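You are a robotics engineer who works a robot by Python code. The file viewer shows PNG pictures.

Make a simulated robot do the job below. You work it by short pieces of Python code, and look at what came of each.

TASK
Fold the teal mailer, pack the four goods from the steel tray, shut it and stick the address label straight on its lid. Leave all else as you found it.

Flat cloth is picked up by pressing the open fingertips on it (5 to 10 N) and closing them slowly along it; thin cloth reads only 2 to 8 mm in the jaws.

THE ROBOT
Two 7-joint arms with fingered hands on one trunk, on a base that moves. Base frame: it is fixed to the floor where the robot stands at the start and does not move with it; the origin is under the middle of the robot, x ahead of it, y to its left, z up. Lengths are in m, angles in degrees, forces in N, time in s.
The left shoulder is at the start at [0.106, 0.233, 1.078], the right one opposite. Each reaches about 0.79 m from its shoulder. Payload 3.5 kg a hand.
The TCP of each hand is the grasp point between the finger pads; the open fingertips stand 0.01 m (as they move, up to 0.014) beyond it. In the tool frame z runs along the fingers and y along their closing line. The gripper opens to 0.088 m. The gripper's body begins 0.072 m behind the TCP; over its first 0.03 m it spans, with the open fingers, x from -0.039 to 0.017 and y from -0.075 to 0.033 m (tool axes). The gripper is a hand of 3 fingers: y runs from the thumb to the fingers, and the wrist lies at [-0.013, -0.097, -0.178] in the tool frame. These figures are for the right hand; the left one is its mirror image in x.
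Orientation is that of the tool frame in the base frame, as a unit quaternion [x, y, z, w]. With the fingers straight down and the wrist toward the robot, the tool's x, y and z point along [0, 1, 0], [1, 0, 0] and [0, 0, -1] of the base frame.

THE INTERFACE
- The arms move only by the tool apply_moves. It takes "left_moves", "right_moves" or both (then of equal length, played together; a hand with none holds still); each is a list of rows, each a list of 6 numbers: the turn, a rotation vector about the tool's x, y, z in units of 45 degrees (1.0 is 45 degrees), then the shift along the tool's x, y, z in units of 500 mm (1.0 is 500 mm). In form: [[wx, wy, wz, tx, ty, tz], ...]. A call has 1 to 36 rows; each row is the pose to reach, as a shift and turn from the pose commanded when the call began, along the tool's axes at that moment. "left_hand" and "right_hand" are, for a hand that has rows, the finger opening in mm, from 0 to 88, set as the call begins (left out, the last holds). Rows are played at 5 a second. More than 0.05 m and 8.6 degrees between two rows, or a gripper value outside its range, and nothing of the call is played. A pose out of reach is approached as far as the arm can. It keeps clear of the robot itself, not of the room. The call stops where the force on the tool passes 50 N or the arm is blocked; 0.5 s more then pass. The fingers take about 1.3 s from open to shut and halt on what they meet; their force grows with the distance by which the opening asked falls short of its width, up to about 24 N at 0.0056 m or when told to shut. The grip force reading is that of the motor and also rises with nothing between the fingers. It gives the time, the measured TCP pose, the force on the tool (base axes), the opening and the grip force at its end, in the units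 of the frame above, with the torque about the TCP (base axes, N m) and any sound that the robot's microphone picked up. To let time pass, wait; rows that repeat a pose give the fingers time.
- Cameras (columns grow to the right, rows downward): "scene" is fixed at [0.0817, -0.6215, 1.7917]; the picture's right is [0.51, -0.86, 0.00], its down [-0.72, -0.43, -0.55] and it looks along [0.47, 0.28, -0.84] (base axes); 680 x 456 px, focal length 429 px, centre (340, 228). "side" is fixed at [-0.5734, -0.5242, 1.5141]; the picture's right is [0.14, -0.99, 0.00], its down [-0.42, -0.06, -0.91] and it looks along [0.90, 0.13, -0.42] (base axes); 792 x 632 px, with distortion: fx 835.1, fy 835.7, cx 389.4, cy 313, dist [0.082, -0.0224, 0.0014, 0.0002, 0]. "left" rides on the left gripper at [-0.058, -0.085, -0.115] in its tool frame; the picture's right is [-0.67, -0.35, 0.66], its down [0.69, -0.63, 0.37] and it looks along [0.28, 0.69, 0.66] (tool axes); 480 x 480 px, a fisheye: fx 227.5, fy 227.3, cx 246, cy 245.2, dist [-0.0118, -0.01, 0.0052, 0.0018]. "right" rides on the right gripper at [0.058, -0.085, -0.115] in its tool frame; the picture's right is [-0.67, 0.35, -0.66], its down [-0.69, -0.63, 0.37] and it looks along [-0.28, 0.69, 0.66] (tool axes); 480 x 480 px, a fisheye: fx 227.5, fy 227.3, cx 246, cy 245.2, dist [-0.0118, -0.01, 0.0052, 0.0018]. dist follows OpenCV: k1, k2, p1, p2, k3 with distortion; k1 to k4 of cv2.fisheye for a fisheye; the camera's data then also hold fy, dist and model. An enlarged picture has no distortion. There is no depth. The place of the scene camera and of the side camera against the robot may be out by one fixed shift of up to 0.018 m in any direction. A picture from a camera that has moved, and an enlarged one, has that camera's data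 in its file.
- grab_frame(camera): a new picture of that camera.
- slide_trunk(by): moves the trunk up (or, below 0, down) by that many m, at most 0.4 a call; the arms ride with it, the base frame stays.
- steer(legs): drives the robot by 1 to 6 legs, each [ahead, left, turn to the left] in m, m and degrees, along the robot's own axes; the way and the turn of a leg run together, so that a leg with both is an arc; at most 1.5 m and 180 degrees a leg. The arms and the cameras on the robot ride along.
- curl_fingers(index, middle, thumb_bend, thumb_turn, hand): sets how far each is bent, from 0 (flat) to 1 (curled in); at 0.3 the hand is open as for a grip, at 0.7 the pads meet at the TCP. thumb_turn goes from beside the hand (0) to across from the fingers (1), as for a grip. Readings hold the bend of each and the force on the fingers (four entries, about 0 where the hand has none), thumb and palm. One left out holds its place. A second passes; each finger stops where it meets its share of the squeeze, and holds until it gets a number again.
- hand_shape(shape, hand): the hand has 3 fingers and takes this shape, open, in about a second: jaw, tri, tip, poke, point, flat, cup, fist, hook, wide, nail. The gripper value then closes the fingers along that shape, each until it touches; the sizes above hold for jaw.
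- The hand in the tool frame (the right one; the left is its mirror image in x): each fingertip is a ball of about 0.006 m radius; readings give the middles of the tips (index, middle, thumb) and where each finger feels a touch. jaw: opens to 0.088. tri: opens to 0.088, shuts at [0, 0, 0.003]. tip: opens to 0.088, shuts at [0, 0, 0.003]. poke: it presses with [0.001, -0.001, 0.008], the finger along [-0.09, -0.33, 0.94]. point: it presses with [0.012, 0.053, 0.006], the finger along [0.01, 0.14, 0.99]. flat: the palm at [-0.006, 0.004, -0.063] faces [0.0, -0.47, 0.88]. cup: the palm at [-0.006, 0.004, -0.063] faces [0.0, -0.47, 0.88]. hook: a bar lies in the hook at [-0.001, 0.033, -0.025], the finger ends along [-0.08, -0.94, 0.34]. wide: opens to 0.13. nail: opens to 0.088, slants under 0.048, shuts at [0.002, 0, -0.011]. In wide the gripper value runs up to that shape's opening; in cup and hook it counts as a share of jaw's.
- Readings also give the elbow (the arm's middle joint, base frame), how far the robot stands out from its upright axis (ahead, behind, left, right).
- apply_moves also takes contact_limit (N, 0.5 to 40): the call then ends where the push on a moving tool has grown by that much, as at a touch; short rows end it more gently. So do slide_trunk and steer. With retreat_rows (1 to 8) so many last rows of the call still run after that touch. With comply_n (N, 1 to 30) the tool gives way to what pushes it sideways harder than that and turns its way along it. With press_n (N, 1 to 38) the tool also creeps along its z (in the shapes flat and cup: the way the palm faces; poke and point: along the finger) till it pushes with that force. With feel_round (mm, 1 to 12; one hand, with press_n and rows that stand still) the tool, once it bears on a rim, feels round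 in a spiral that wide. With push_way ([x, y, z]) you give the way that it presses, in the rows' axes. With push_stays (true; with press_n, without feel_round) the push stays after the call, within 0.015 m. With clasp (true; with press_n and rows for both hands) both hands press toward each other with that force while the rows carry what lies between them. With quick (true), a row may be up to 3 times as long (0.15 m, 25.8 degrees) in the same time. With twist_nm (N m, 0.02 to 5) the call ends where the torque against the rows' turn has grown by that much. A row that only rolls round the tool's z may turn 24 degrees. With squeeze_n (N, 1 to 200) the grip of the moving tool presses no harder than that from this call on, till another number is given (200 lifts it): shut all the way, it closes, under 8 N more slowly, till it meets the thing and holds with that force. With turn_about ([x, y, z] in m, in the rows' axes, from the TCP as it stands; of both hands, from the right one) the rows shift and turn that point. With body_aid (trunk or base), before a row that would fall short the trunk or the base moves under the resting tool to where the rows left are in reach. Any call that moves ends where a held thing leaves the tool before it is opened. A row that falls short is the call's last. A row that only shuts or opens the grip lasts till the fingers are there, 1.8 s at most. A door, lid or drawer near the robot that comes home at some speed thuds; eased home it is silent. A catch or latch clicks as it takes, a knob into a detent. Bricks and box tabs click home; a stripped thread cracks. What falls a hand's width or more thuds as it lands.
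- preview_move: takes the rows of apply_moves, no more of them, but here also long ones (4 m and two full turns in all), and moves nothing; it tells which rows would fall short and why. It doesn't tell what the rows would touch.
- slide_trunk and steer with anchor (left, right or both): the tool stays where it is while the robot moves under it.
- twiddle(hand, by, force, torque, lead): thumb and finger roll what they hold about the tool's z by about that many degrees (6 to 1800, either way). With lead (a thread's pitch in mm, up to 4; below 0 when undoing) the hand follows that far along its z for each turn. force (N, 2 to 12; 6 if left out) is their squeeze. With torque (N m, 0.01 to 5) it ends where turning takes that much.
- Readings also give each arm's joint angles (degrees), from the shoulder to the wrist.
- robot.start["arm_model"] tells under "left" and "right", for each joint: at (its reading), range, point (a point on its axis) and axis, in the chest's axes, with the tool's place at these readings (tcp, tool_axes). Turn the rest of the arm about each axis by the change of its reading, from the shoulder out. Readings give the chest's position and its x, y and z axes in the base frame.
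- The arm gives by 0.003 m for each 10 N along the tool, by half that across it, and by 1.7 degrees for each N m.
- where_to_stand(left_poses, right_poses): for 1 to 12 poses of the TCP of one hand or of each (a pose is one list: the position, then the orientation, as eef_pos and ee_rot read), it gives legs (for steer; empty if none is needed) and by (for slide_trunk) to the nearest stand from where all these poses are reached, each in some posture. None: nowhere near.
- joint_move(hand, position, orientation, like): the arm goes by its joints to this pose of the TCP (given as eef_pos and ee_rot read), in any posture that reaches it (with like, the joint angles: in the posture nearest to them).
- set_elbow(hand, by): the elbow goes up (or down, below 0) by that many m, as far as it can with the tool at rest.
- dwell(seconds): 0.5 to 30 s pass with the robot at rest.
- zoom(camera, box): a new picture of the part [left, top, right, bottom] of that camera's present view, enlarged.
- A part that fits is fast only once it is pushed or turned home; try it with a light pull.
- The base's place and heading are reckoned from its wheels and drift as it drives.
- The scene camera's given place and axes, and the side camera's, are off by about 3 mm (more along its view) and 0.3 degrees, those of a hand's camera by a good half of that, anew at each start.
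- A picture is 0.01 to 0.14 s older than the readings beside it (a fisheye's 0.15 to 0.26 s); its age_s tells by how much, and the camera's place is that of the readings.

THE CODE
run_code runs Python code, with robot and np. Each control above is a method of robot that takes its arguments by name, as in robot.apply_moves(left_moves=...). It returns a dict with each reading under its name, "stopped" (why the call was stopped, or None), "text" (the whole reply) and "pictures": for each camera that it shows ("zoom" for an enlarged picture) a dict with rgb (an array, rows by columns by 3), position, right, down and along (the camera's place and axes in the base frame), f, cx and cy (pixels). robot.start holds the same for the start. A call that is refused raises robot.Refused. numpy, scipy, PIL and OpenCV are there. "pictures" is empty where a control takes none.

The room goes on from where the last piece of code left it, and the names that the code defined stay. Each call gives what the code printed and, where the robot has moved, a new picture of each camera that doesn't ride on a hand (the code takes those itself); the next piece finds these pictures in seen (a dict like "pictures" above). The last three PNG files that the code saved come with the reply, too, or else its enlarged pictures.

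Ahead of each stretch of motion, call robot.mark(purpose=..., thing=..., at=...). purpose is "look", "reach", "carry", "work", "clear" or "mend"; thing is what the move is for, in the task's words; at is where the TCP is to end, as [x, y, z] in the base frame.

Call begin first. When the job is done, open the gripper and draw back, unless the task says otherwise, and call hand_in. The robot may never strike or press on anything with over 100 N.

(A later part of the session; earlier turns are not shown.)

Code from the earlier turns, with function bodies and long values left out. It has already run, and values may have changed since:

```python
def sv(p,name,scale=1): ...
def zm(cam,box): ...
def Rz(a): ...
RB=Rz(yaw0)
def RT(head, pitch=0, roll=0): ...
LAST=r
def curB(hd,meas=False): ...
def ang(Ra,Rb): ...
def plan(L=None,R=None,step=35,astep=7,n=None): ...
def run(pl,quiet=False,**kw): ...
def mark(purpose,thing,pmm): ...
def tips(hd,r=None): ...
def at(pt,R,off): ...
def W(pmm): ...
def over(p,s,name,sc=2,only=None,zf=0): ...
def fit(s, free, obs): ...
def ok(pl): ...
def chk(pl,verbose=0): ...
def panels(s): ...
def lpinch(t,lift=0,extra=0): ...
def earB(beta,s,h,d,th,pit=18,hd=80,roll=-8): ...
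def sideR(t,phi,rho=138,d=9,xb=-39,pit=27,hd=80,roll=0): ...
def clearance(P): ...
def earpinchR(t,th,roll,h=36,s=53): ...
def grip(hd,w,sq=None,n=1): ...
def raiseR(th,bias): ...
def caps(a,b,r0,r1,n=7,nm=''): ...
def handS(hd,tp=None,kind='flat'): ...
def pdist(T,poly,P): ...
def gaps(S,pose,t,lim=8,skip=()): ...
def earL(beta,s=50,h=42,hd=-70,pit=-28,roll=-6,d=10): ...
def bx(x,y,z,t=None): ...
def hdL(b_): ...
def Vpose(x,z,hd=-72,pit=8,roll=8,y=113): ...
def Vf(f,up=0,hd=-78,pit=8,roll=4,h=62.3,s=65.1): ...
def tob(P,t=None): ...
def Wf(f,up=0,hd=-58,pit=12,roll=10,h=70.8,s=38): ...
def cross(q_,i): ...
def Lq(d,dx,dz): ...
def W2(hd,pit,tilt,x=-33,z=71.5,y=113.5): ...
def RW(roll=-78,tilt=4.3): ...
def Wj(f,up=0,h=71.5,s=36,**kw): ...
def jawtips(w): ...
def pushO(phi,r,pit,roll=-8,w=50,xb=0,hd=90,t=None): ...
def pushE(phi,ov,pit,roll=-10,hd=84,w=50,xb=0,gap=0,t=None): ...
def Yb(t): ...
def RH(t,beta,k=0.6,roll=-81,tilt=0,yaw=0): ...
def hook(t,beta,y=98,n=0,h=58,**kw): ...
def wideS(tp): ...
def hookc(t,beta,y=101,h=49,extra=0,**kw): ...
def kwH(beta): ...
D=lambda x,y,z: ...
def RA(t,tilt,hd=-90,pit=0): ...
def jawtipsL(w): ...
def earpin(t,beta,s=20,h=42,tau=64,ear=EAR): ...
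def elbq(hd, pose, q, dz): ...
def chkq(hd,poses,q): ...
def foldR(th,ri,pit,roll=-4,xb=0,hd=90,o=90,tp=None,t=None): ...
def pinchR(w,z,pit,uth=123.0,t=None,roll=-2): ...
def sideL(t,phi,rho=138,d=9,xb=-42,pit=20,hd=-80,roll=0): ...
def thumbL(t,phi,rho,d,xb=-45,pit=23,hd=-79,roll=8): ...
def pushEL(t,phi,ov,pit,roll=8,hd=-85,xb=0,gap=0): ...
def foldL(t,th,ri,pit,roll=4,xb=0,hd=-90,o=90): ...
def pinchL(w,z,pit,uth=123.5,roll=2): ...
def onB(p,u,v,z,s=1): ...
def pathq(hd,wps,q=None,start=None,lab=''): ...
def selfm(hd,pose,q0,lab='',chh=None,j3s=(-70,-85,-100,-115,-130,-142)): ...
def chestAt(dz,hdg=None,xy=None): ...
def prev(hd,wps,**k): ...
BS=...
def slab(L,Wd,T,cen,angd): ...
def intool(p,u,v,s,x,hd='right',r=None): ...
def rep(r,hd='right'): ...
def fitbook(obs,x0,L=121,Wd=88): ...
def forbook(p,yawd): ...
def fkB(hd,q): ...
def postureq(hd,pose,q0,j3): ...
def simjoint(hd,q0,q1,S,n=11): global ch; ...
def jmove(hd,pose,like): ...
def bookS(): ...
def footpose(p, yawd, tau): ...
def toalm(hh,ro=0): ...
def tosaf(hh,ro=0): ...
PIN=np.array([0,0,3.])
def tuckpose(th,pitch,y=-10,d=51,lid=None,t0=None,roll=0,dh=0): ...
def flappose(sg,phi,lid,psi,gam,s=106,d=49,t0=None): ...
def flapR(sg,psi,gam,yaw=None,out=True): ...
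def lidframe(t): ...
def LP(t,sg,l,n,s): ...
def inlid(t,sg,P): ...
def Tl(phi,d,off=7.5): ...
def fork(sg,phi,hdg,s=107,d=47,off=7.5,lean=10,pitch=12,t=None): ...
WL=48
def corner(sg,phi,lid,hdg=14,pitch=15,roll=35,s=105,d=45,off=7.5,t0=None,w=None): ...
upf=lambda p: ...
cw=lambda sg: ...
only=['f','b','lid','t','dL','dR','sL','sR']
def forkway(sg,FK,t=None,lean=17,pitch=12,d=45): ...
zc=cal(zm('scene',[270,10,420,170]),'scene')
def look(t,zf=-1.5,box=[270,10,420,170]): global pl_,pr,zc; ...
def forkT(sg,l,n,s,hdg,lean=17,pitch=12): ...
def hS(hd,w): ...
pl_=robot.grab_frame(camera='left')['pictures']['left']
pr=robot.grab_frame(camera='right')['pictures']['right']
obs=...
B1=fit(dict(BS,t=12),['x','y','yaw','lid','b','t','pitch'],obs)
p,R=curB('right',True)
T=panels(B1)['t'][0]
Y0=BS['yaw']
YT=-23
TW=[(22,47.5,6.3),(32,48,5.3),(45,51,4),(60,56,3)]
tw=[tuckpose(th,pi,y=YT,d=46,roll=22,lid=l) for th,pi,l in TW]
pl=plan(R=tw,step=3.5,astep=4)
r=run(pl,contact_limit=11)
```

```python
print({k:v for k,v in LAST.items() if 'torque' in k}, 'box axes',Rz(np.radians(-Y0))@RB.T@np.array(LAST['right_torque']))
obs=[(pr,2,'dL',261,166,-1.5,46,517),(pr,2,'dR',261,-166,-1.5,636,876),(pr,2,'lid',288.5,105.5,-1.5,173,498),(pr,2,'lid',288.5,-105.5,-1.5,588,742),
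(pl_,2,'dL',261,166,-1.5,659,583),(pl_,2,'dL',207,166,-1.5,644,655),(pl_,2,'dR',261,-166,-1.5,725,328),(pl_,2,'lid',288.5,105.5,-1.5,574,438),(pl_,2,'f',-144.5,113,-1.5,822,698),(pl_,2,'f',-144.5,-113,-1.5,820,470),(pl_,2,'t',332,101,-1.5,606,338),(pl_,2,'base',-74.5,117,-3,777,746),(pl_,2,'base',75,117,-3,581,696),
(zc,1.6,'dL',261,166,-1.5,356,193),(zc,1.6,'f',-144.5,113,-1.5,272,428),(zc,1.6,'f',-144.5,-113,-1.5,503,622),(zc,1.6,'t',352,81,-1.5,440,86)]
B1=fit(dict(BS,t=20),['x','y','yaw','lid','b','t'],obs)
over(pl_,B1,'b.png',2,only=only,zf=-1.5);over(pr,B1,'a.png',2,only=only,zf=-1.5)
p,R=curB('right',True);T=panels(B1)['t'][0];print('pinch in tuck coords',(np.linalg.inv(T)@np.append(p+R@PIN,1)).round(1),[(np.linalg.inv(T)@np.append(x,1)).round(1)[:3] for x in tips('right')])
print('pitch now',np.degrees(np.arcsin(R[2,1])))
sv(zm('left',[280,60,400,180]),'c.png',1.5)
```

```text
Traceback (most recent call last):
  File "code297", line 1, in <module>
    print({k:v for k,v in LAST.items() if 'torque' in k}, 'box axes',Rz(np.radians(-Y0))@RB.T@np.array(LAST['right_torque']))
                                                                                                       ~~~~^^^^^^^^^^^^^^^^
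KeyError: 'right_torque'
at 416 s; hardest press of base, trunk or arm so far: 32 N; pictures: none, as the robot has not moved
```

```python
print([k for k in LAST if k.startswith('right')]);print([l for l in LAST['text'].split('\n') if l.startswith('right')])
obs=[(pr,2,'dL',261,166,-1.5,46,517),(pr,2,'dR',261,-166,-1.5,636,876),(pr,2,'lid',288.5,105.5,-1.5,173,498),(pr,2,'lid',288.5,-105.5,-1.5,588,742),
(pl_,2,'dL',261,166,-1.5,659,583),(pl_,2,'dL',207,166,-1.5,644,655),(pl_,2,'dR',261,-166,-1.5,725,328),(pl_,2,'lid',288.5,105.5,-1.5,574,438),(pl_,2,'f',-144.5,113,-1.5,822,698),(pl_,2,'f',-144.5,-113,-1.5,820,470),(pl_,2,'t',332,101,-1.5,606,338),(pl_,2,'base',-74.5,117,-3,777,746),(pl_,2,'base',75,117,-3,581,696),
(zc,1.6,'dL',261,166,-1.5,356,193),(zc,1.6,'f',-144.5,113,-1.5,272,428),(zc,1.6,'f',-144.5,-113,-1.5,503,622),(zc,1.6,'t',352,81,-1.5,440,86)]
B1=fit(dict(BS,t=20),['x','y','yaw','lid','b','t'],obs)
over(pl_,B1,'b.png',2,only=only,zf=-1.5);over(pr,B1,'a.png',2,only=only,zf=-1.5)
p,R=curB('right',True);T=panels(B1)['t'][0];print('pinch in tuck coords',(np.linalg.inv(T)@np.append(p+R@PIN,1)).round(1),[(np.linalg.inv(T)@np.append(x,1)).round(1)[:3] for x in tips('right')])
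print('pitch now',np.degrees(np.arcsin(R[2,1])))
sv(zm('left',[280,60,400,180]),'c.png',1.5)
```

```text
['right_eef_pos', 'right_ee_rot', 'right_force', 'right_ft_torque', 'right_gripper_width', 'right_grip_force', 'right_shape', 'right_bend', 'right_finger forces', 'right_fingertips', 'right_touch', 'right_joint angles', 'right_elbow', "right joints allow a turn about the tool's z of"]
['right_eef_pos: [0.9277, -0.1456, 1.1088]', 'right_ee_rot: [0.668, 0.59, 0.389, 0.234]', 'right_force: [-0.2, -0.6, 2.3]', 'right_ft_torque: [0.1, 0.11, -0.04]', 'right_gripper_width: 0.0005', 'right_grip_force: 16.1', 'right_shape: jaw', 'right_bend: [0.7, 0.71, 0.69, 1.0]', 'right_finger forces: [16.2, 4.4, 0.0, 0.0, 19.9, 0.0]', 'right_fingertips: [[0.0049, 0.0059, 0.0032], [-0.0081, 0.004, 0.002], [0.0006, -0.0046, 0.0009]]', 'right_touch: [[0.0061, 0.0032, 0.0007], [-0.0089, 0.0008, 0.0023], [0.0, -0.002, 0.0034]]', 'right_joint angles: [98.1, 38.4, -83.7, 121.7, 33.9, -106.9, 149.5]', 'right_elbow: [0.6876, -0.4424, 1.194]', "right joints allow a turn about the tool's z of: [70.0, -290.0]"]
{'x': -8.9, 'y': -94.6, 'yaw': 16.9, 'lid': 9.7, 'b': 84.5, 't': 16.8} res [1.4 1.  3.6 1.5 2.6 1.7 2.7 2.  3.7 2.8 3.  2.9 3.6 2.8 4.4 3.3 2.2]
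pinch in tuck coords [334.1 -23.    2.2   1. ] [array([338.5, -18.4,  -2.1]), array([334.2, -30.9,  -2.4]), array([333.7, -23.3,   7.3])]
pitch now 50.47389502648497
at 416 s; hardest press of base, trunk or arm so far: 32 N; pictures: b.png, a.png, c.png
```

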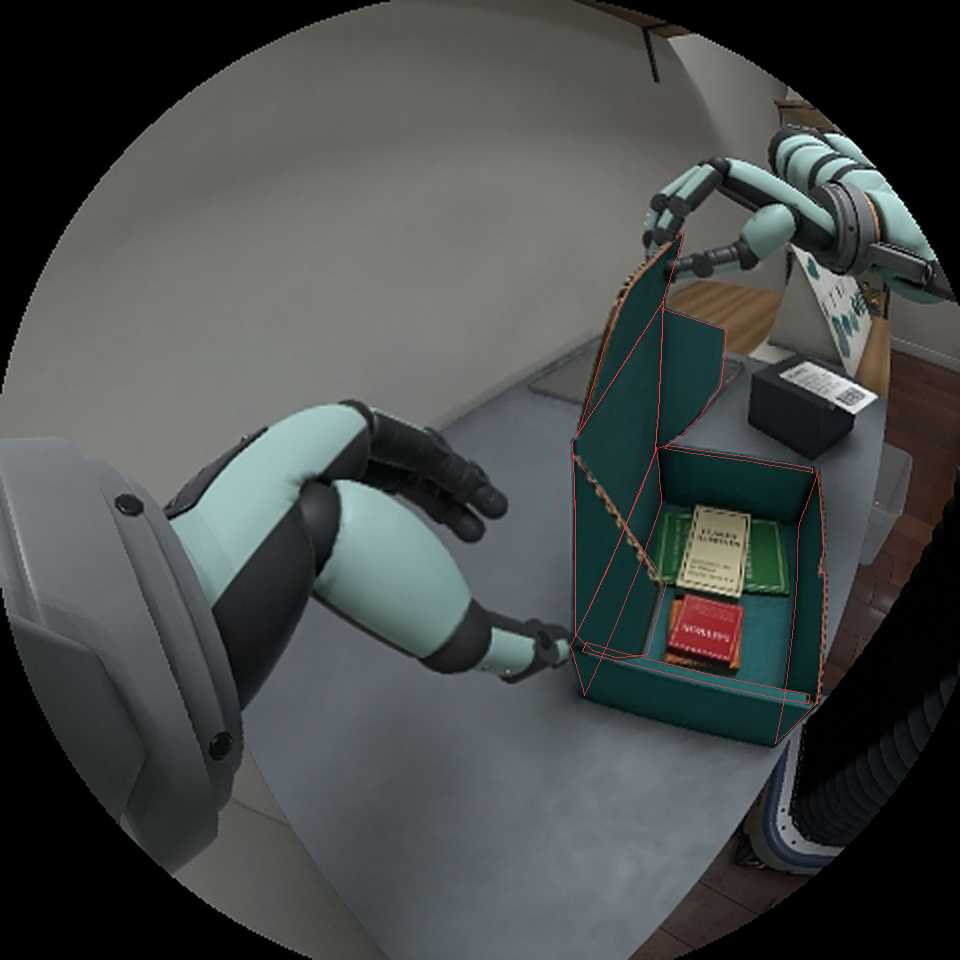

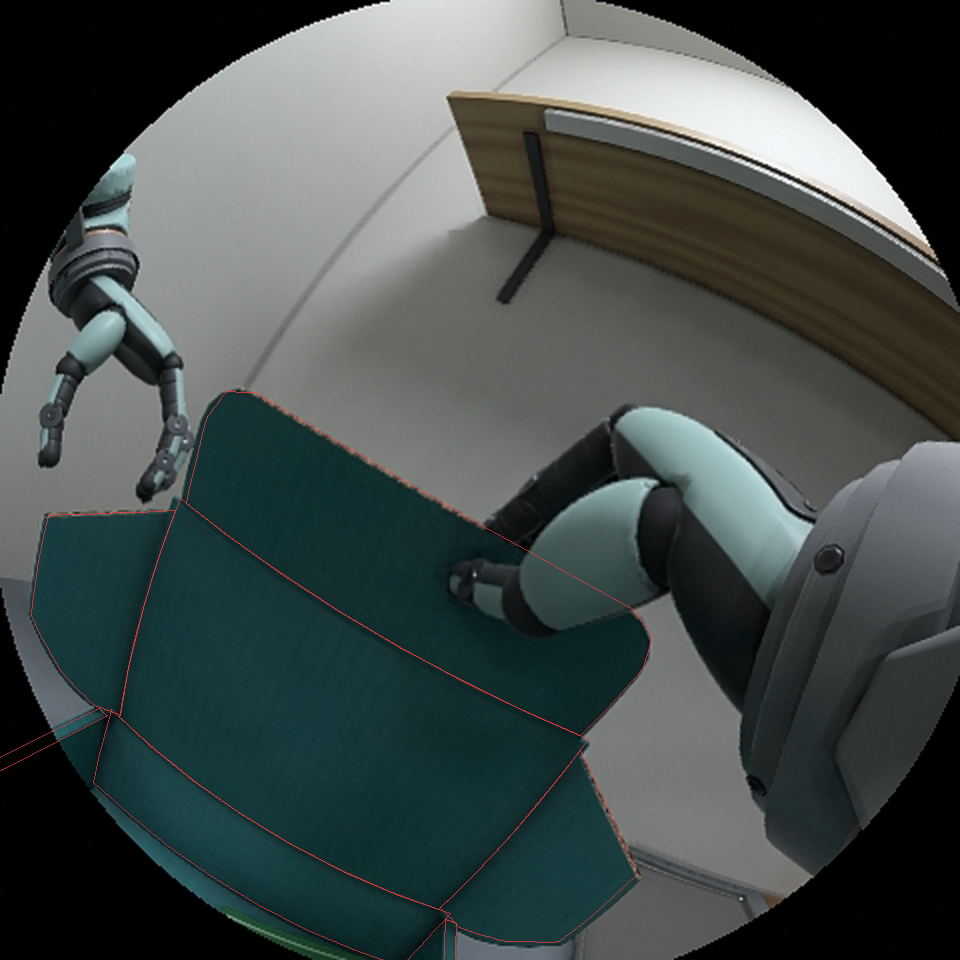

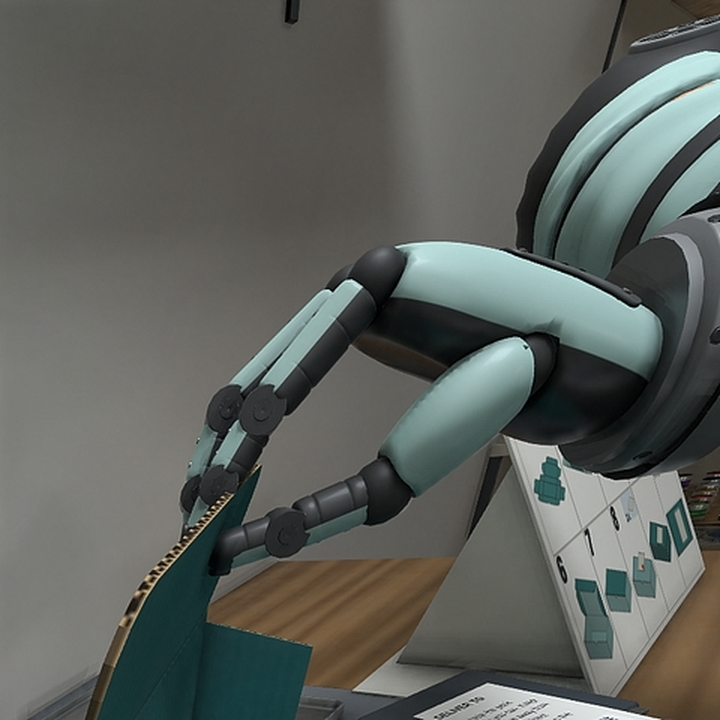

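```python
BS.update({k:B1[k] for k in('x','y','yaw','lid','b')});Y0=BS['yaw']
c0=curB('right');n0=tuckpose(B1['t'],50.5,y=YT,d=45.6,roll=22);offs=c0[0]-n0[0];print(offs.round(1),ang(c0[1],n0[1]))
TW=[(25,59,8.5),(35,67,7),(47,74,5.5),(60,79,3.5)]
tw=[tuckpose(th,pi,y=YT,d=45.6,roll=22,lid=l) for th,pi,l in TW];tw=[(p+offs*[1,1,0]+[0,0,-1],R) for p,R in tw]
print(tob(c0[0]).round(1),[tob(p[0]).round(1) for p in tw])
pl=plan(R=tw,step=3.5,astep=3);chk(pl);assert ok(pl)
r=run(pl,contact_limit=14);rep(r)
tq=lambda hd='right':(Rz(np.radians(-Y0))@RB.T@np.array(LAST[hd+'_ft_torque'])).round(2)
fq=lambda hd='right':(Rz(np.radians(-Y0))@RB.T@np.array(LAST[hd+'_force'])).round(1)
print(tq(),fq())
look(dict(BS,t=60,lid=3.5))
```

```text
[-3.3 -1.1 -1.3] 0.5776824430228717
[ 48.  -24.2 258.3] [array([ 45.7, -24.2, 256.2]), array([ 43.6, -24.2, 252.4]), array([ 41.1, -24.2, 246.6]), array([ 40.8, -24.2, 239.3])]
right n 10 err 0.0 margin 14 (7, 9) maxstep 4 end q [  92.   32.  -98.  114.    2. -121.  158.] elb [  11. -465.  293.] {}
t 418.1 stopped: None
  right B mm [  35.1 -105.5  240.3] F [-1.2  2.4  6.5] w 1.4 g 16.7 elb [  12. -475.  272.] q [  87.   32.  -93.  115.   -4. -116.  151.]
   right joints allow a turn about the tool's z of: [80.0, -170.0] | hardest press of base, trunk or arm so far: 32 N | stops so far: 1
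t 418.1 None tips [[4.9, 5.9, 3.2], [-7.5, 4.7, 4.4], [0.8, -4.2, 1.5]] touch [[6.6, 3.9, 2.0], [-7.9, 0.2, 1.6], [0.2, -0.7, 2.5]] [11.5, 6.8, 0.0, 0.0, 14.0, 0.0] F [-1.2  2.4  6.5]
[0.02 0.01 0.02] [-0.4  2.6  6.5]
at 418 s; hardest press of base, trunk or arm so far: 32 N; pictures: scene, side, a.png, b.png, c.png
```

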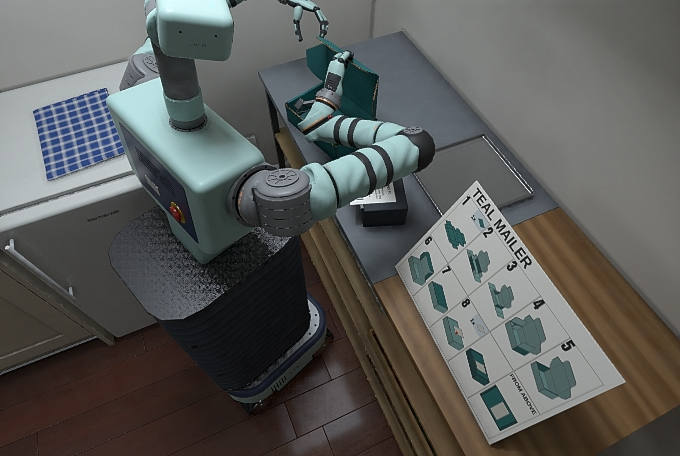

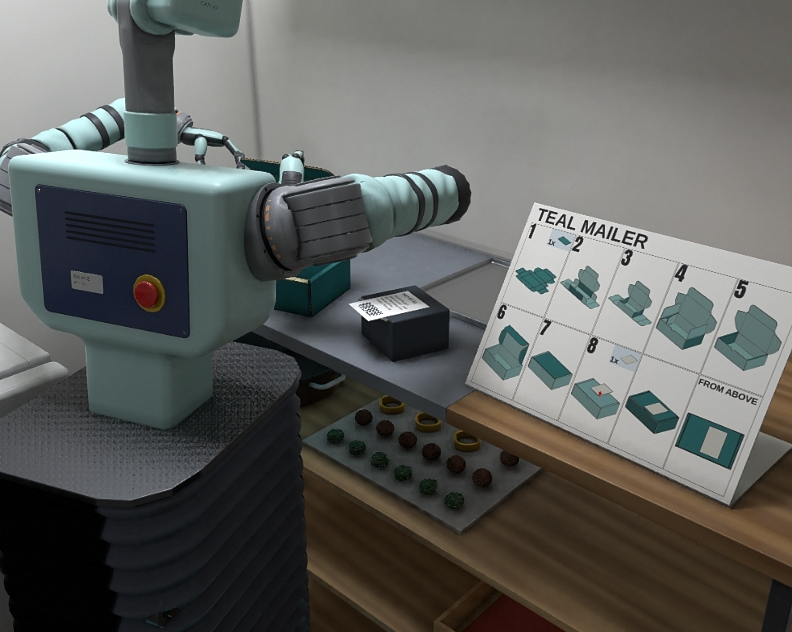

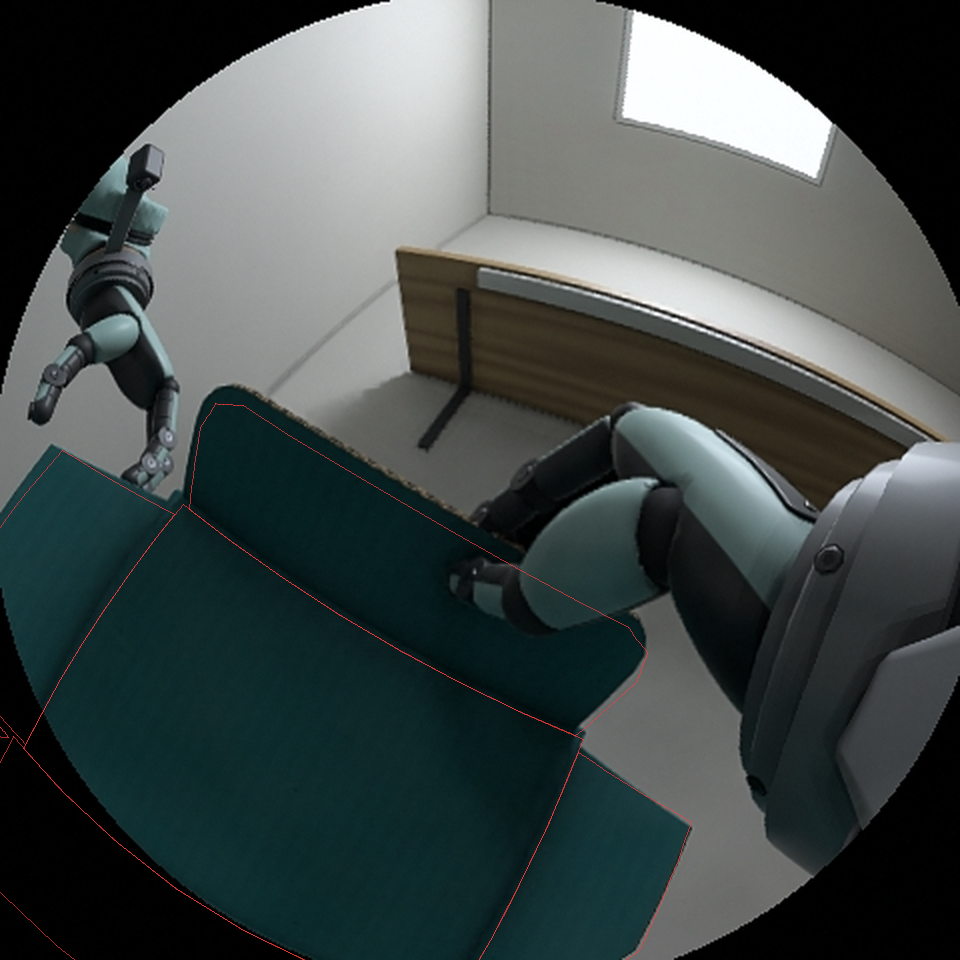

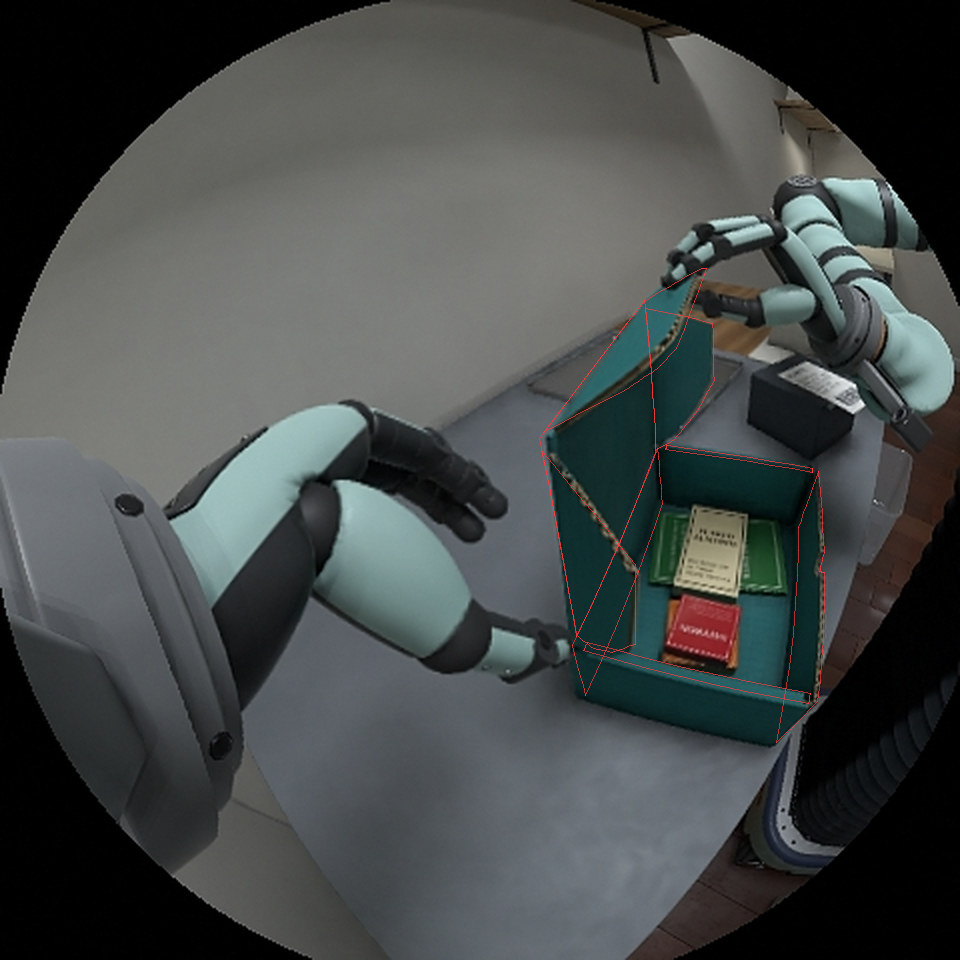

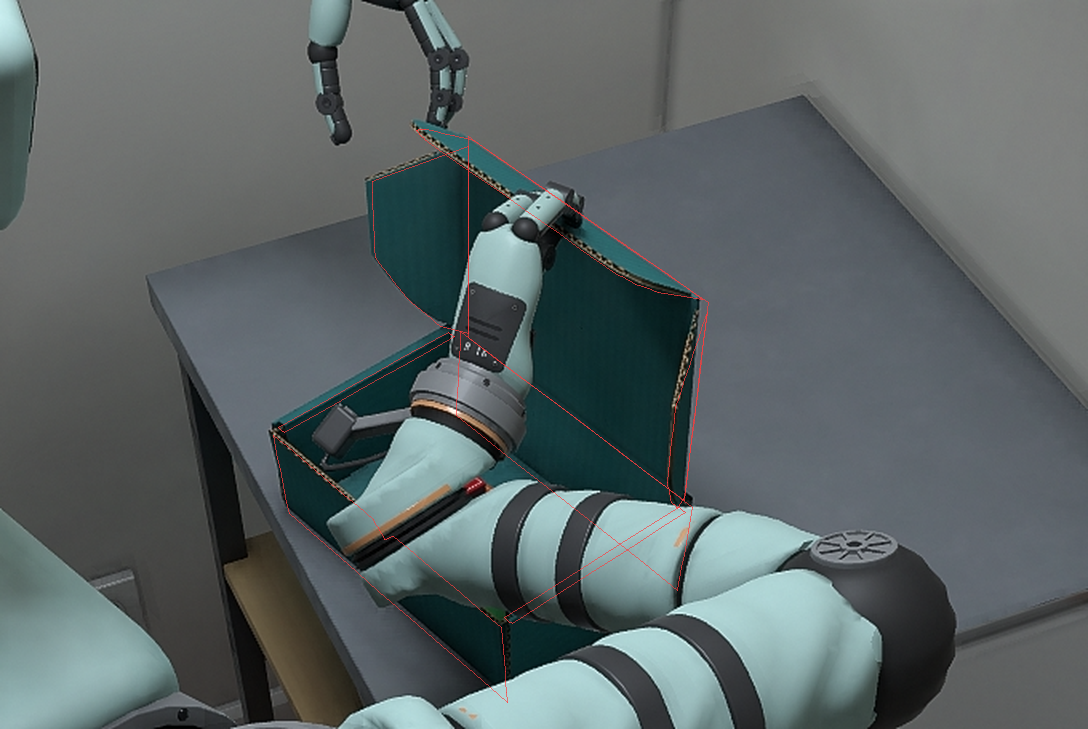

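```python
obs=[(pr,2,'dL',261,166,-1.5,53,446),(pr,2,'dR',261,-166,-1.5,692,827),(pr,2,'lid',288.5,105.5,-1.5,177,493),(pr,2,'lid',288.5,-105.5,-1.5,586,731),(pr,2,'t',352,81,-1.5,235,387),
(pl_,2,'dL',261,166,-1.5,637,573),(pl_,2,'dR',261,-166,-1.5,714,324),(pl_,2,'lid',288.5,105.5,-1.5,547,436),(pl_,2,'f',-144.5,113,-1.5,817,698),(pl_,2,'f',-144.5,-113,-1.5,818,470),(pl_,2,'t',352,81,-1.5,676,342),(pl_,2,'base',-74.5,117,-3,773,746),(pl_,2,'base',75,117,-3,577,695),
(zc,1.6,'dL',261,166,-1.5,366,180),(zc,1.6,'f',-144.5,113,-1.5,273,427),(zc,1.6,'f',-144.5,-113,-1.5,505,620),(zc,1.6,'lid',288.5,-105.5,-1.5,700,298)]
B1=fit(dict(BS,t=55),['x','y','yaw','lid','b','t'],obs)
BS.update({k:B1[k] for k in('x','y','yaw','lid','b')});Y0=BS['yaw']
p,R=curB('right',True);T=panels(B1)['t'][0];pc=(np.linalg.inv(T)@np.append(p+R@PIN,1)).round(1);print(pc)
YT=pc[1];DT=pc[0]-288.5
c0=curB('right');n0=tuckpose(B1['t'],79,y=YT,d=DT,roll=22);offs=c0[0]-n0[0];print(offs.round(1),ang(c0[1],n0[1]))
l0=BS['lid']
TW=[(66,82,l0-.5),(78,84,l0-1),(90,85,l0-1.5),(101,85,l0-2),(111,85,l0-2.5)]
tw=[tuckpose(th,pi,y=YT+1.5,d=DT,roll=22,lid=l) for th,pi,l in TW];tw=[(p+offs,R) for p,R in tw]
print(tob(c0[0]).round(1),[tob(p[0]).round(1) for p in tw])
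pl=plan(R=tw,step=4.5,astep=3);chk(pl);print(gaps(hS('right',3),tw[-1],dict(BS,t=111,lid=l0-2.5),25))
```

```text
{'x': -6.6, 'y': -92.0, 'yaw': 17.1, 'lid': 2.3, 'b': 87.0, 't': 56.2} res [1.2 1.  2.2 3.1 4.6 1.9 1.6 2.2 3.6 3.7 2.2 3.1 5.1 2.1 3.2 2.  2.8]
[335.6 -24.    1.9   1. ]
[ 0.3 -1.  -3.8] 0.2000000000000206
[ 37.8 -26.1 239.3] [array([ 35.2, -24.6, 232.5]), array([ 33.4, -24.6, 223.5]), array([ 33.3, -24.6, 214. ]), array([ 35. , -24.6, 205.4]), array([ 38.1, -24.6, 197.7])]
right n 10 err 0.0 margin 15 (7, 9) maxstep 2 end q [  83.   28.  -99.  106.  -13. -118.  157.] elb [   2. -466.  240.] {'table': 115, 'disp': 82}
{'f:wrist': 18, 't:indexT': -4, 't:index': 1, 't:middleT': -6, 't:middle': 0, 't:thumbT': 3, 't:thumb': 3, 'efR:wrist': 22, 'oR:wrist': 22, 'sR:wrist': 23, 'iR:wrist': 24}
at 418 s; hardest press of base, trunk or arm so far: 32 N; pictures: none, as the robot has not moved
```

```python
TW=[(66,80,l0-.5),(78,81,l0-1),(90,81,l0-1.5),(101,81,l0-2),(110,81,l0-2.5)]
tw=[tuckpose(th,pi,y=YT+1.5,d=DT,roll=22,lid=l) for th,pi,l in TW];tw=[(p+offs,R) for p,R in tw]
pl=plan(R=tw,step=4.5,astep=3);chk(pl);assert ok(pl)
r=run(pl,contact_limit=9,squeeze_n=5);rep(r);print(tq(),fq())
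look(dict(BS,t=110,lid=l0-2.5))
```

```text
right n 10 err 0.0 margin 17 (7, 9) maxstep 1 end q [  83.   29.  -97.  108.  -10. -117.  155.] elb [   4. -469.  244.] {'table': 128, 'disp': 91}
t 420.5 stopped: None
  right B mm [  35.3 -103.7  200.3] F [ 0.6 -2.4  5.8] w 0.2 g 5.3 elb [   3. -473.  235.] q [  81.   29.  -95.  109.  -13. -115.  152.]
   right joints allow a turn about the tool's z of: [80.0, -170.0] | hardest press of base, trunk or arm so far: 32 N | stops so far: 1
t 420.5 None tips [[5.4, 4.2, 2.7], [-9.1, 7.8, 4.9], [-0.8, -8.8, 2.7]] touch [[4.0, 1.1, 5.1], [-12.6, 6.2, 10.5], [-0.4, -5.8, -3.9]] [2.5, 9.5, 0.0, 0.1, 4.5, 0.0] F [ 0.6 -2.4  5.8]
[-0.03 -0.19 -0.06] [-0.2 -2.5  5.8]
at 420 s; hardest press of base, trunk or arm so far: 32 N; pictures: scene, side, a.png, b.png, c.png
```

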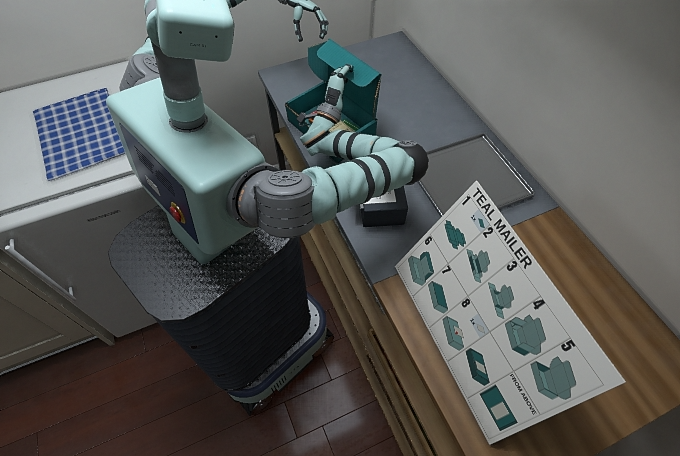

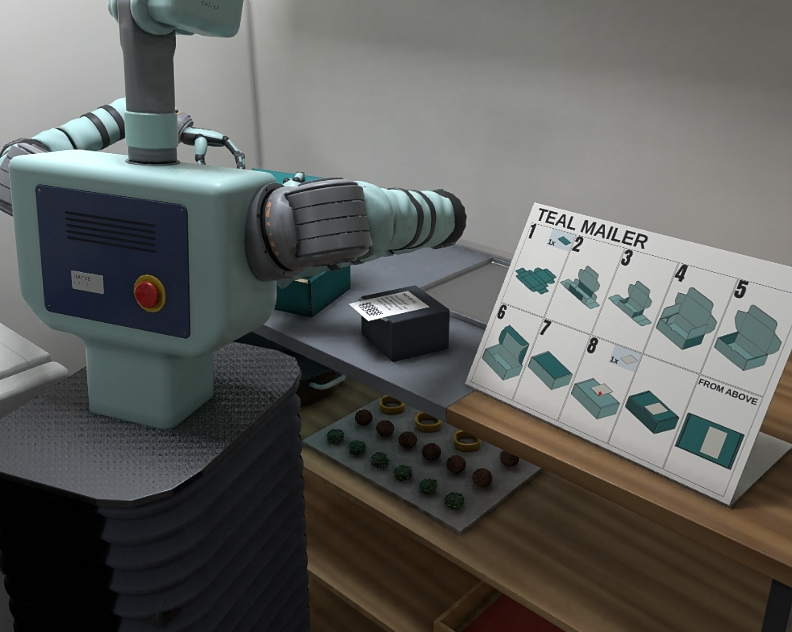

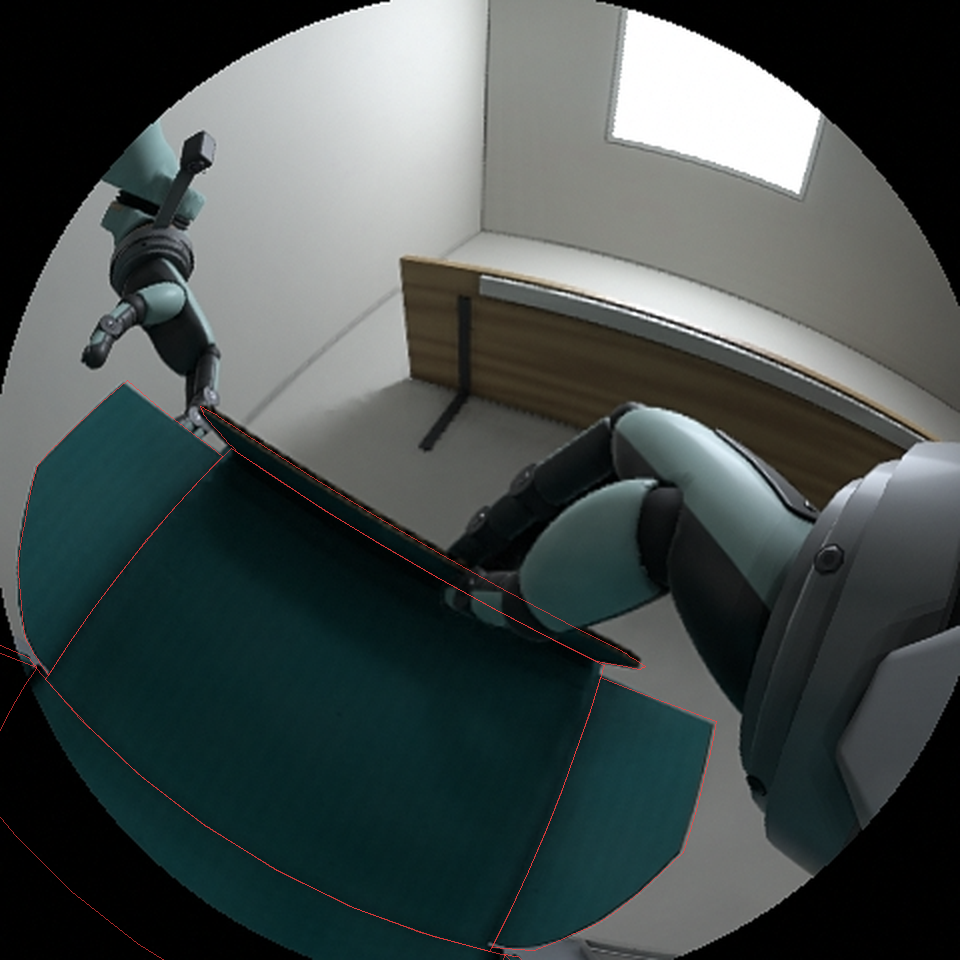

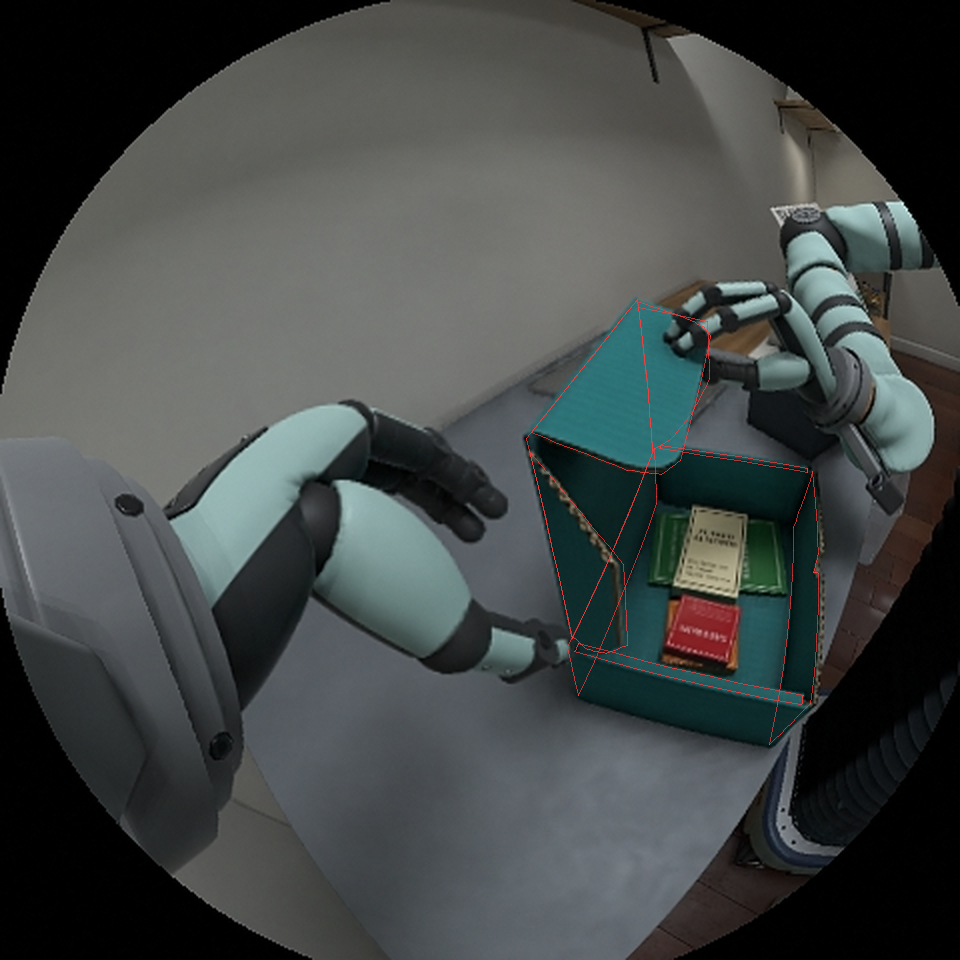

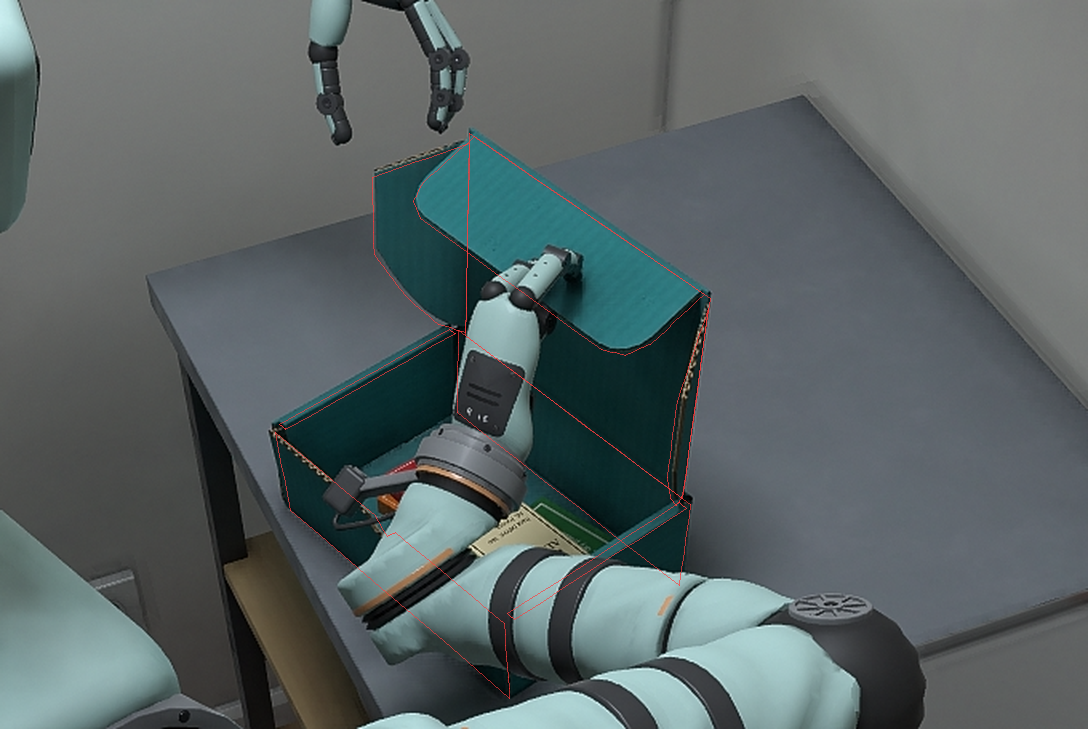

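```python
BS.update(lid=l0-2.5,t=58,dL=55,dR=57);print(BS)
def corner(sg,phi,al,hdg=14,pitch=15,roll=35,s=105,d=45,off=7.5,t0=None,w=None):
    t=dict(t0 or BS);t['lid']=180-al-t['b'];R=RT(t['yaw']-sg*hdg,pitch,-sg*roll)
    l,n=Tl(phi,d,off);return at(LP(t,sg,l,n,s),R,jawtips(w or WL)[2])
WL=48
AL0=180-BS['b']-BS['lid'];print(AL0)
for roll in (25,33):
  CW=[(55,AL0,44,8,108,45),(75,AL0,30,10,108,45),(100,AL0,20,12,108,45),(100,80,20,14,104,45),(100,65,20,17,104,44),(100,50,20,20,106,42),(100,35,20,24,110,38)]
  print('roll',roll)
  for phi,al,hdg,pitch,s,d in CW:
    ps=corner(-1,phi,al,hdg,pitch,roll,s,d);t=dict(BS,dR=phi,dL=phi,lid=180-al-BS['b'])
    print(phi,round(al),tob(ps[0]).round(),'T',tob(ps[0]+ps[1]@jawtips(WL)[2]).round(),'idx',inlid(t,-1,ps[0]+ps[1]@jawtips(WL)[0]),'mid',inlid(t,-1,ps[0]+ps[1]@jawtips(WL)[1]),{k:v for k,v in gaps(hS('right',WL),ps,t,10).items() if not k.startswith(('dR:i','dR:m'))})
  cr=[corner(-1,phi,al,hdg,pitch,roll,s,d) for phi,al,hdg,pitch,s,d in CW];cl=[corner(1,phi,al,hdg,pitch,roll,s,d) for phi,al,hdg,pitch,s,d in CW]
  c0=curB('right')
  wR=[(c0[0]+D(-6,0,24),RT(Y0,76,22)),(bx(-5,-45,235),RT(Y0+3,62,22)),(bx(10,-160,232),RT(Y0+25,30,roll)),(cr[0][0]+D(0,-36,14),cr[0][1]),cr[0]]
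  qR=pathq('right',wR);qR=pathq('right',cr[1:3],qR,cr[0]);qR=pathq('right',cr[3:],qR,cr[2])
  qL=pathq('left',cl[:1]);qL=pathq('left',cl[1:3],qL,cl[0]);qL=pathq('left',cl[3:],qL,cl[2])
```

```text
{'x': -6.6, 'y': -92.0, 'yaw': 17.1, 'f': 86.7, 'efL': 89, 'roll': 0, 'pitch': 0, 'z': 0, 'ebR': 90, 'oR': 90, 'b': 87.0, 'lid': -0.20000000000000018, 'oL': 90, 'efR': 90, 'ebL': 89, 'sR': 90, 'iR': 90, 'sL': 90, 'iL': 90, 'dL': 55, 'dR': 57, 't': 58}
93.2
roll 25
55 93 [  73. -118.  186.] T [  51. -137.  180.] idx [-12.6  -5.8 119.7] mid [ -4.4 -16.  114.4] {'lid:indexT': -2, 'lid:index': 1, 'lid:middleT': 8, 't:index': 10, 'dR:thumbT': 0, 'dR:thumb': 2}
75 93 [  68. -111.  188.] T [  42. -124.  180.] idx [-14.7  -6.  122.2] mid [ -4.5 -14.1 116.9] {'lid:indexT': -1, 'lid:index': 1, 'lid:middleT': 7, 'lid:middle': 9, 't:index': 8, 'dR:thumbT': 0, 'dR:thumb': 3}
100 93 [ 66. -96. 189.] T [  38. -105.  180.] idx [-25.   -6.5 124.5] mid [-13.7 -12.8 119.2] {'lid:indexT': -1, 'lid:index': 1, 'lid:middleT': 5, 'lid:middle': 7, 't:index': 6, 'dR:thumbT': 0, 'dR:thumb': 3}
100 80 [ 42. -97. 174.] T [  15. -105.  164.] idx [-24.8  -8.8 110.3] mid [-13.6 -13.9 103.7] {'lid:indexT': 1, 'lid:index': 4, 'lid:middleT': 6, 'lid:middle': 10, 'dR:thumbT': 0, 'dR:thumb': 3}
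100 65 [ 20. -97. 157.] T [  -7. -105.  145.] idx [-24.3 -10.   99. ] mid [-13.2 -13.6  91.3] {'lid:indexT': 3, 'lid:index': 7, 'lid:middleT': 6, 'dR:thumbT': 0, 'dR:thumb': 3}
100 50 [  3. -97. 136.] T [ -23. -106.  124.] idx [-23.6 -10.   90. ] mid [-12.6 -11.7  81.5] {'lid:indexT': 2, 'lid:index': 7, 'lid:middleT': 4, 'lid:middle': 9, 'dR:thumbT': 0, 'dR:thumb': 3}
100 35 [-10. -98. 116.] T [ -35. -106.  101.] idx [-22.4 -10.2  84.3] mid [-11.4 -10.1  75.6] {'lid:indexT': 3, 'lid:index': 8, 'lid:middleT': 3, 'lid:middle': 8, 'dR:thumbT': 0, 'dR:thumb': 3}
 n 14 err 0 mar 6 [ 131.   47. -138.   92.   28.   28.  108.] elb [ -33. -513.  488.] wr [ 117. -328.  327.] d 449 {'disp': 122, 'card': 91}
 n 4 err 0 mar 11 [ 125.   54. -121.  110.   41.  -19.  126.] elb [ -24. -548.  472.] wr [  35. -311.  321.] d 385 {}
 n 4 err 0 mar 14 [  98.   59. -105.  130.   12.  -54.  147.] elb [   7. -591.  361.] wr [ -56. -350.  219.] d 302 {'card': 128}
 n 2 err 0 mar 21 [ 65.  61. -38.  82. 135. -80.   9.] elb [-316.  189.  260.] wr [-37. 173. 327.] d 481 {}
 n 4 err 0 mar 35 [ 59.  69. -39. 105. 102. -55.  43.] elb [-360.  207.  266.] wr [-95. 112. 321.] d 402 {}
 n 4 err 0 mar 20 [ 29.  73. -29. 124.  72. -32.  44.] elb [-454.  211.  216.] wr [-192.   94.  219.] d 326 {}
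roll 33
55 93 [  73. -118.  186.] T [  51. -137.  180.] idx [-12.3  -5.9 120.3] mid [ -5.  -15.6 113.4] {'lid:indexT': -2, 'lid:index': 1, 'lid:middleT': 8, 'dR:thumbT': 0, 'dR:thumb': 3}
75 93 [  68. -111.  188.] T [  42. -124.  180.] idx [-14.4  -6.  122.9] mid [ -5.2 -13.9 115.9] {'lid:indexT': -2, 'lid:index': 1, 'lid:middleT': 6, 'lid:middle': 9, 't:index': 10, 'dR:thumbT': 0, 'dR:thumb': 4}
100 93 [ 66. -97. 189.] T [  38. -105.  180.] idx [-24.7  -6.4 125.2] mid [-14.4 -12.8 118.2] {'lid:indexT': -1, 'lid:index': 1, 'lid:middleT': 5, 'lid:middle': 8, 't:index': 8, 'dR:thumbT': 0, 'dR:thumb': 4}
100 80 [ 42. -97. 174.] T [  15. -105.  164.] idx [-24.5  -8.8 110.9] mid [-14.3 -13.7 102.7] {'lid:indexT': 1, 'lid:index': 5, 'lid:middleT': 6, 'lid:middle': 10, 'dR:thumbT': 0, 'dR:thumb': 4}
100 65 [ 20. -97. 156.] T [  -7. -105.  145.] idx [-24.  -10.2  99.7] mid [-14.  -13.2  90.4] {'lid:indexT': 3, 'lid:index': 7, 'lid:middleT': 6, 'lid:middle': 10, 'dR:thumbT': 0, 'dR:thumb': 4}
100 50 [  3. -98. 136.] T [ -23. -106.  124.] idx [-23.3 -10.3  90.5] mid [-13.4 -11.2  80.7] {'lid:indexT': 3, 'lid:index': 7, 'lid:middleT': 4, 'lid:middle': 8, 'dR:thumbT': 0, 'dR:thumb': 4}
100 35 [ -9. -99. 116.] T [ -35. -106.  101.] idx [-22.1 -10.6  84.9] mid [-12.3  -9.4  74.9] {'lid:indexT': 3, 'lid:index': 8, 'lid:middleT': 2, 'lid:middle': 7, 'dR:thumbT': 0, 'dR:thumb': 4}
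 n 15 err 0 mar 6 [ 117.   54. -120.   89.   -1.   32.  129.] elb [  -8. -552.  437.] wr [ 136. -337.  314.] d 461 {'disp': 121, 'card': 91}
 n 4 err 0 mar 24 [ 122.   56. -121.  109.   17.  -12.  148.] elb [ -19. -560.  459.] wr [  50. -326.  308.] d 390 {}
 n 4 err 0 mar 15 [  97.   61. -108.  127.   -3.  -45.  157.] elb [   4. -603.  359.] wr [ -38. -363.  206.] d 312 {'card': 123}
 n 2 err 0 mar 17 [ 65.  59. -38.  75. 144. -85.   9.] elb [-307.  184.  254.] wr [-26. 191. 313.] d 500 {}
 n 4 err 0 mar 26 [ 57.  69. -38. 102. 112. -52.  34.] elb [-364.  207.  259.] wr [-91. 134. 308.] d 416 {}
 n 4 err 0 mar 24 [ 29.  74. -30. 120.  94. -25.  23.] elb [-455.  211.  219.] wr [-185.  114.  206.] d 346 {}
at 420 s; hardest press of base, trunk or arm so far: 32 N; pictures: none, as the robot has not moved
```

```python
RO=30
cs=corner(-1,55,AL0,44,8,RO,108,45)
sbR=(cs[0]+D(2,-34,12),cs[1])
wR=[(c0[0]+D(-4,0,20),RT(Y0,78,22)),(c0[0]+D(-30,-8,36),RT(Y0+1,70,22)),(bx(-8,-85,238),RT(Y0+8,52,24)),(bx(18,-168,230),RT(Y0+27,28,RO)),sbR]
pl=plan(R=wR,step=22,astep=6.5);chk(pl,2)
S=hS('right',48)
for i,ps in enumerate(pl['right']):
    g=gaps(S,ps,BS,14)
    if g: print(i,tob(ps[0]).round(),g)
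print(ok(pl))
```

```text
0 [  32. -106.  219.] [  83.   31.  -92.  113.   -7. -114.  149.] [   7. -478.  247.]
   2 [  11. -131.  235.] [  83.   37.  -86.  127.    5. -113.  144.] [  13. -506.  262.]
   4 [  11. -165.  237.] [  86.   49.  -84.  137.   14. -101.  144.] [  15. -561.  299.]
   6 [  24. -195.  236.] [ 90.  64. -85. 139.  15. -75. 141.] [  -1. -626.  345.]
   8 [  43. -222.  233.] [ 94.  76. -87. 134.  13. -42. 132.] [ -29. -675.  375.]
   10 [  62. -246.  229.] [104.  81. -99. 125.  16. -12. 121.] [ -48. -689.  407.]
   12 [  86. -231.  214.] [ 121.   70. -120.  109.   12.   11.  121.] [ -35. -630.  452.]
   14 [ 110. -215.  198.] [ 123.   57. -128.   90.    4.   34.  122.] [ -21. -565.  460.]
right n 15 err 0.0 margin 5 (4, 5) maxstep 16 end q [ 123.   57. -128.   90.    4.   34.  122.] elb [ -21. -565.  460.] {'disp': 112, 'card': 91}
0 [ 33. -25. 219.] {'t:indexT': -6, 't:index': -6, 't:middleT': -4, 't:middle': -4}
1 [ 15. -30. 230.] {'t:indexT': 4, 't:index': 8, 't:middleT': -1, 't:middle': 4}
2 [  5. -42. 235.] {'t:indexT': 12, 't:middleT': 7, 't:middle': 12}
3 [ -0. -59. 236.] {'t:middleT': 8, 't:middle': 13}
4 [ -5. -75. 237.] {'t:middleT': 10, 't:middle': 14}
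5 [ -6. -91. 237.] {'t:middleT': 12}
6 [  -1. -107.  236.] {'t:indexT': 14, 't:middleT': 12}
13 [  61. -156.  206.] {'dR:indexT': 14}
True
at 420 s; hardest press of base, trunk or arm so far: 32 N; pictures: scene, side
```

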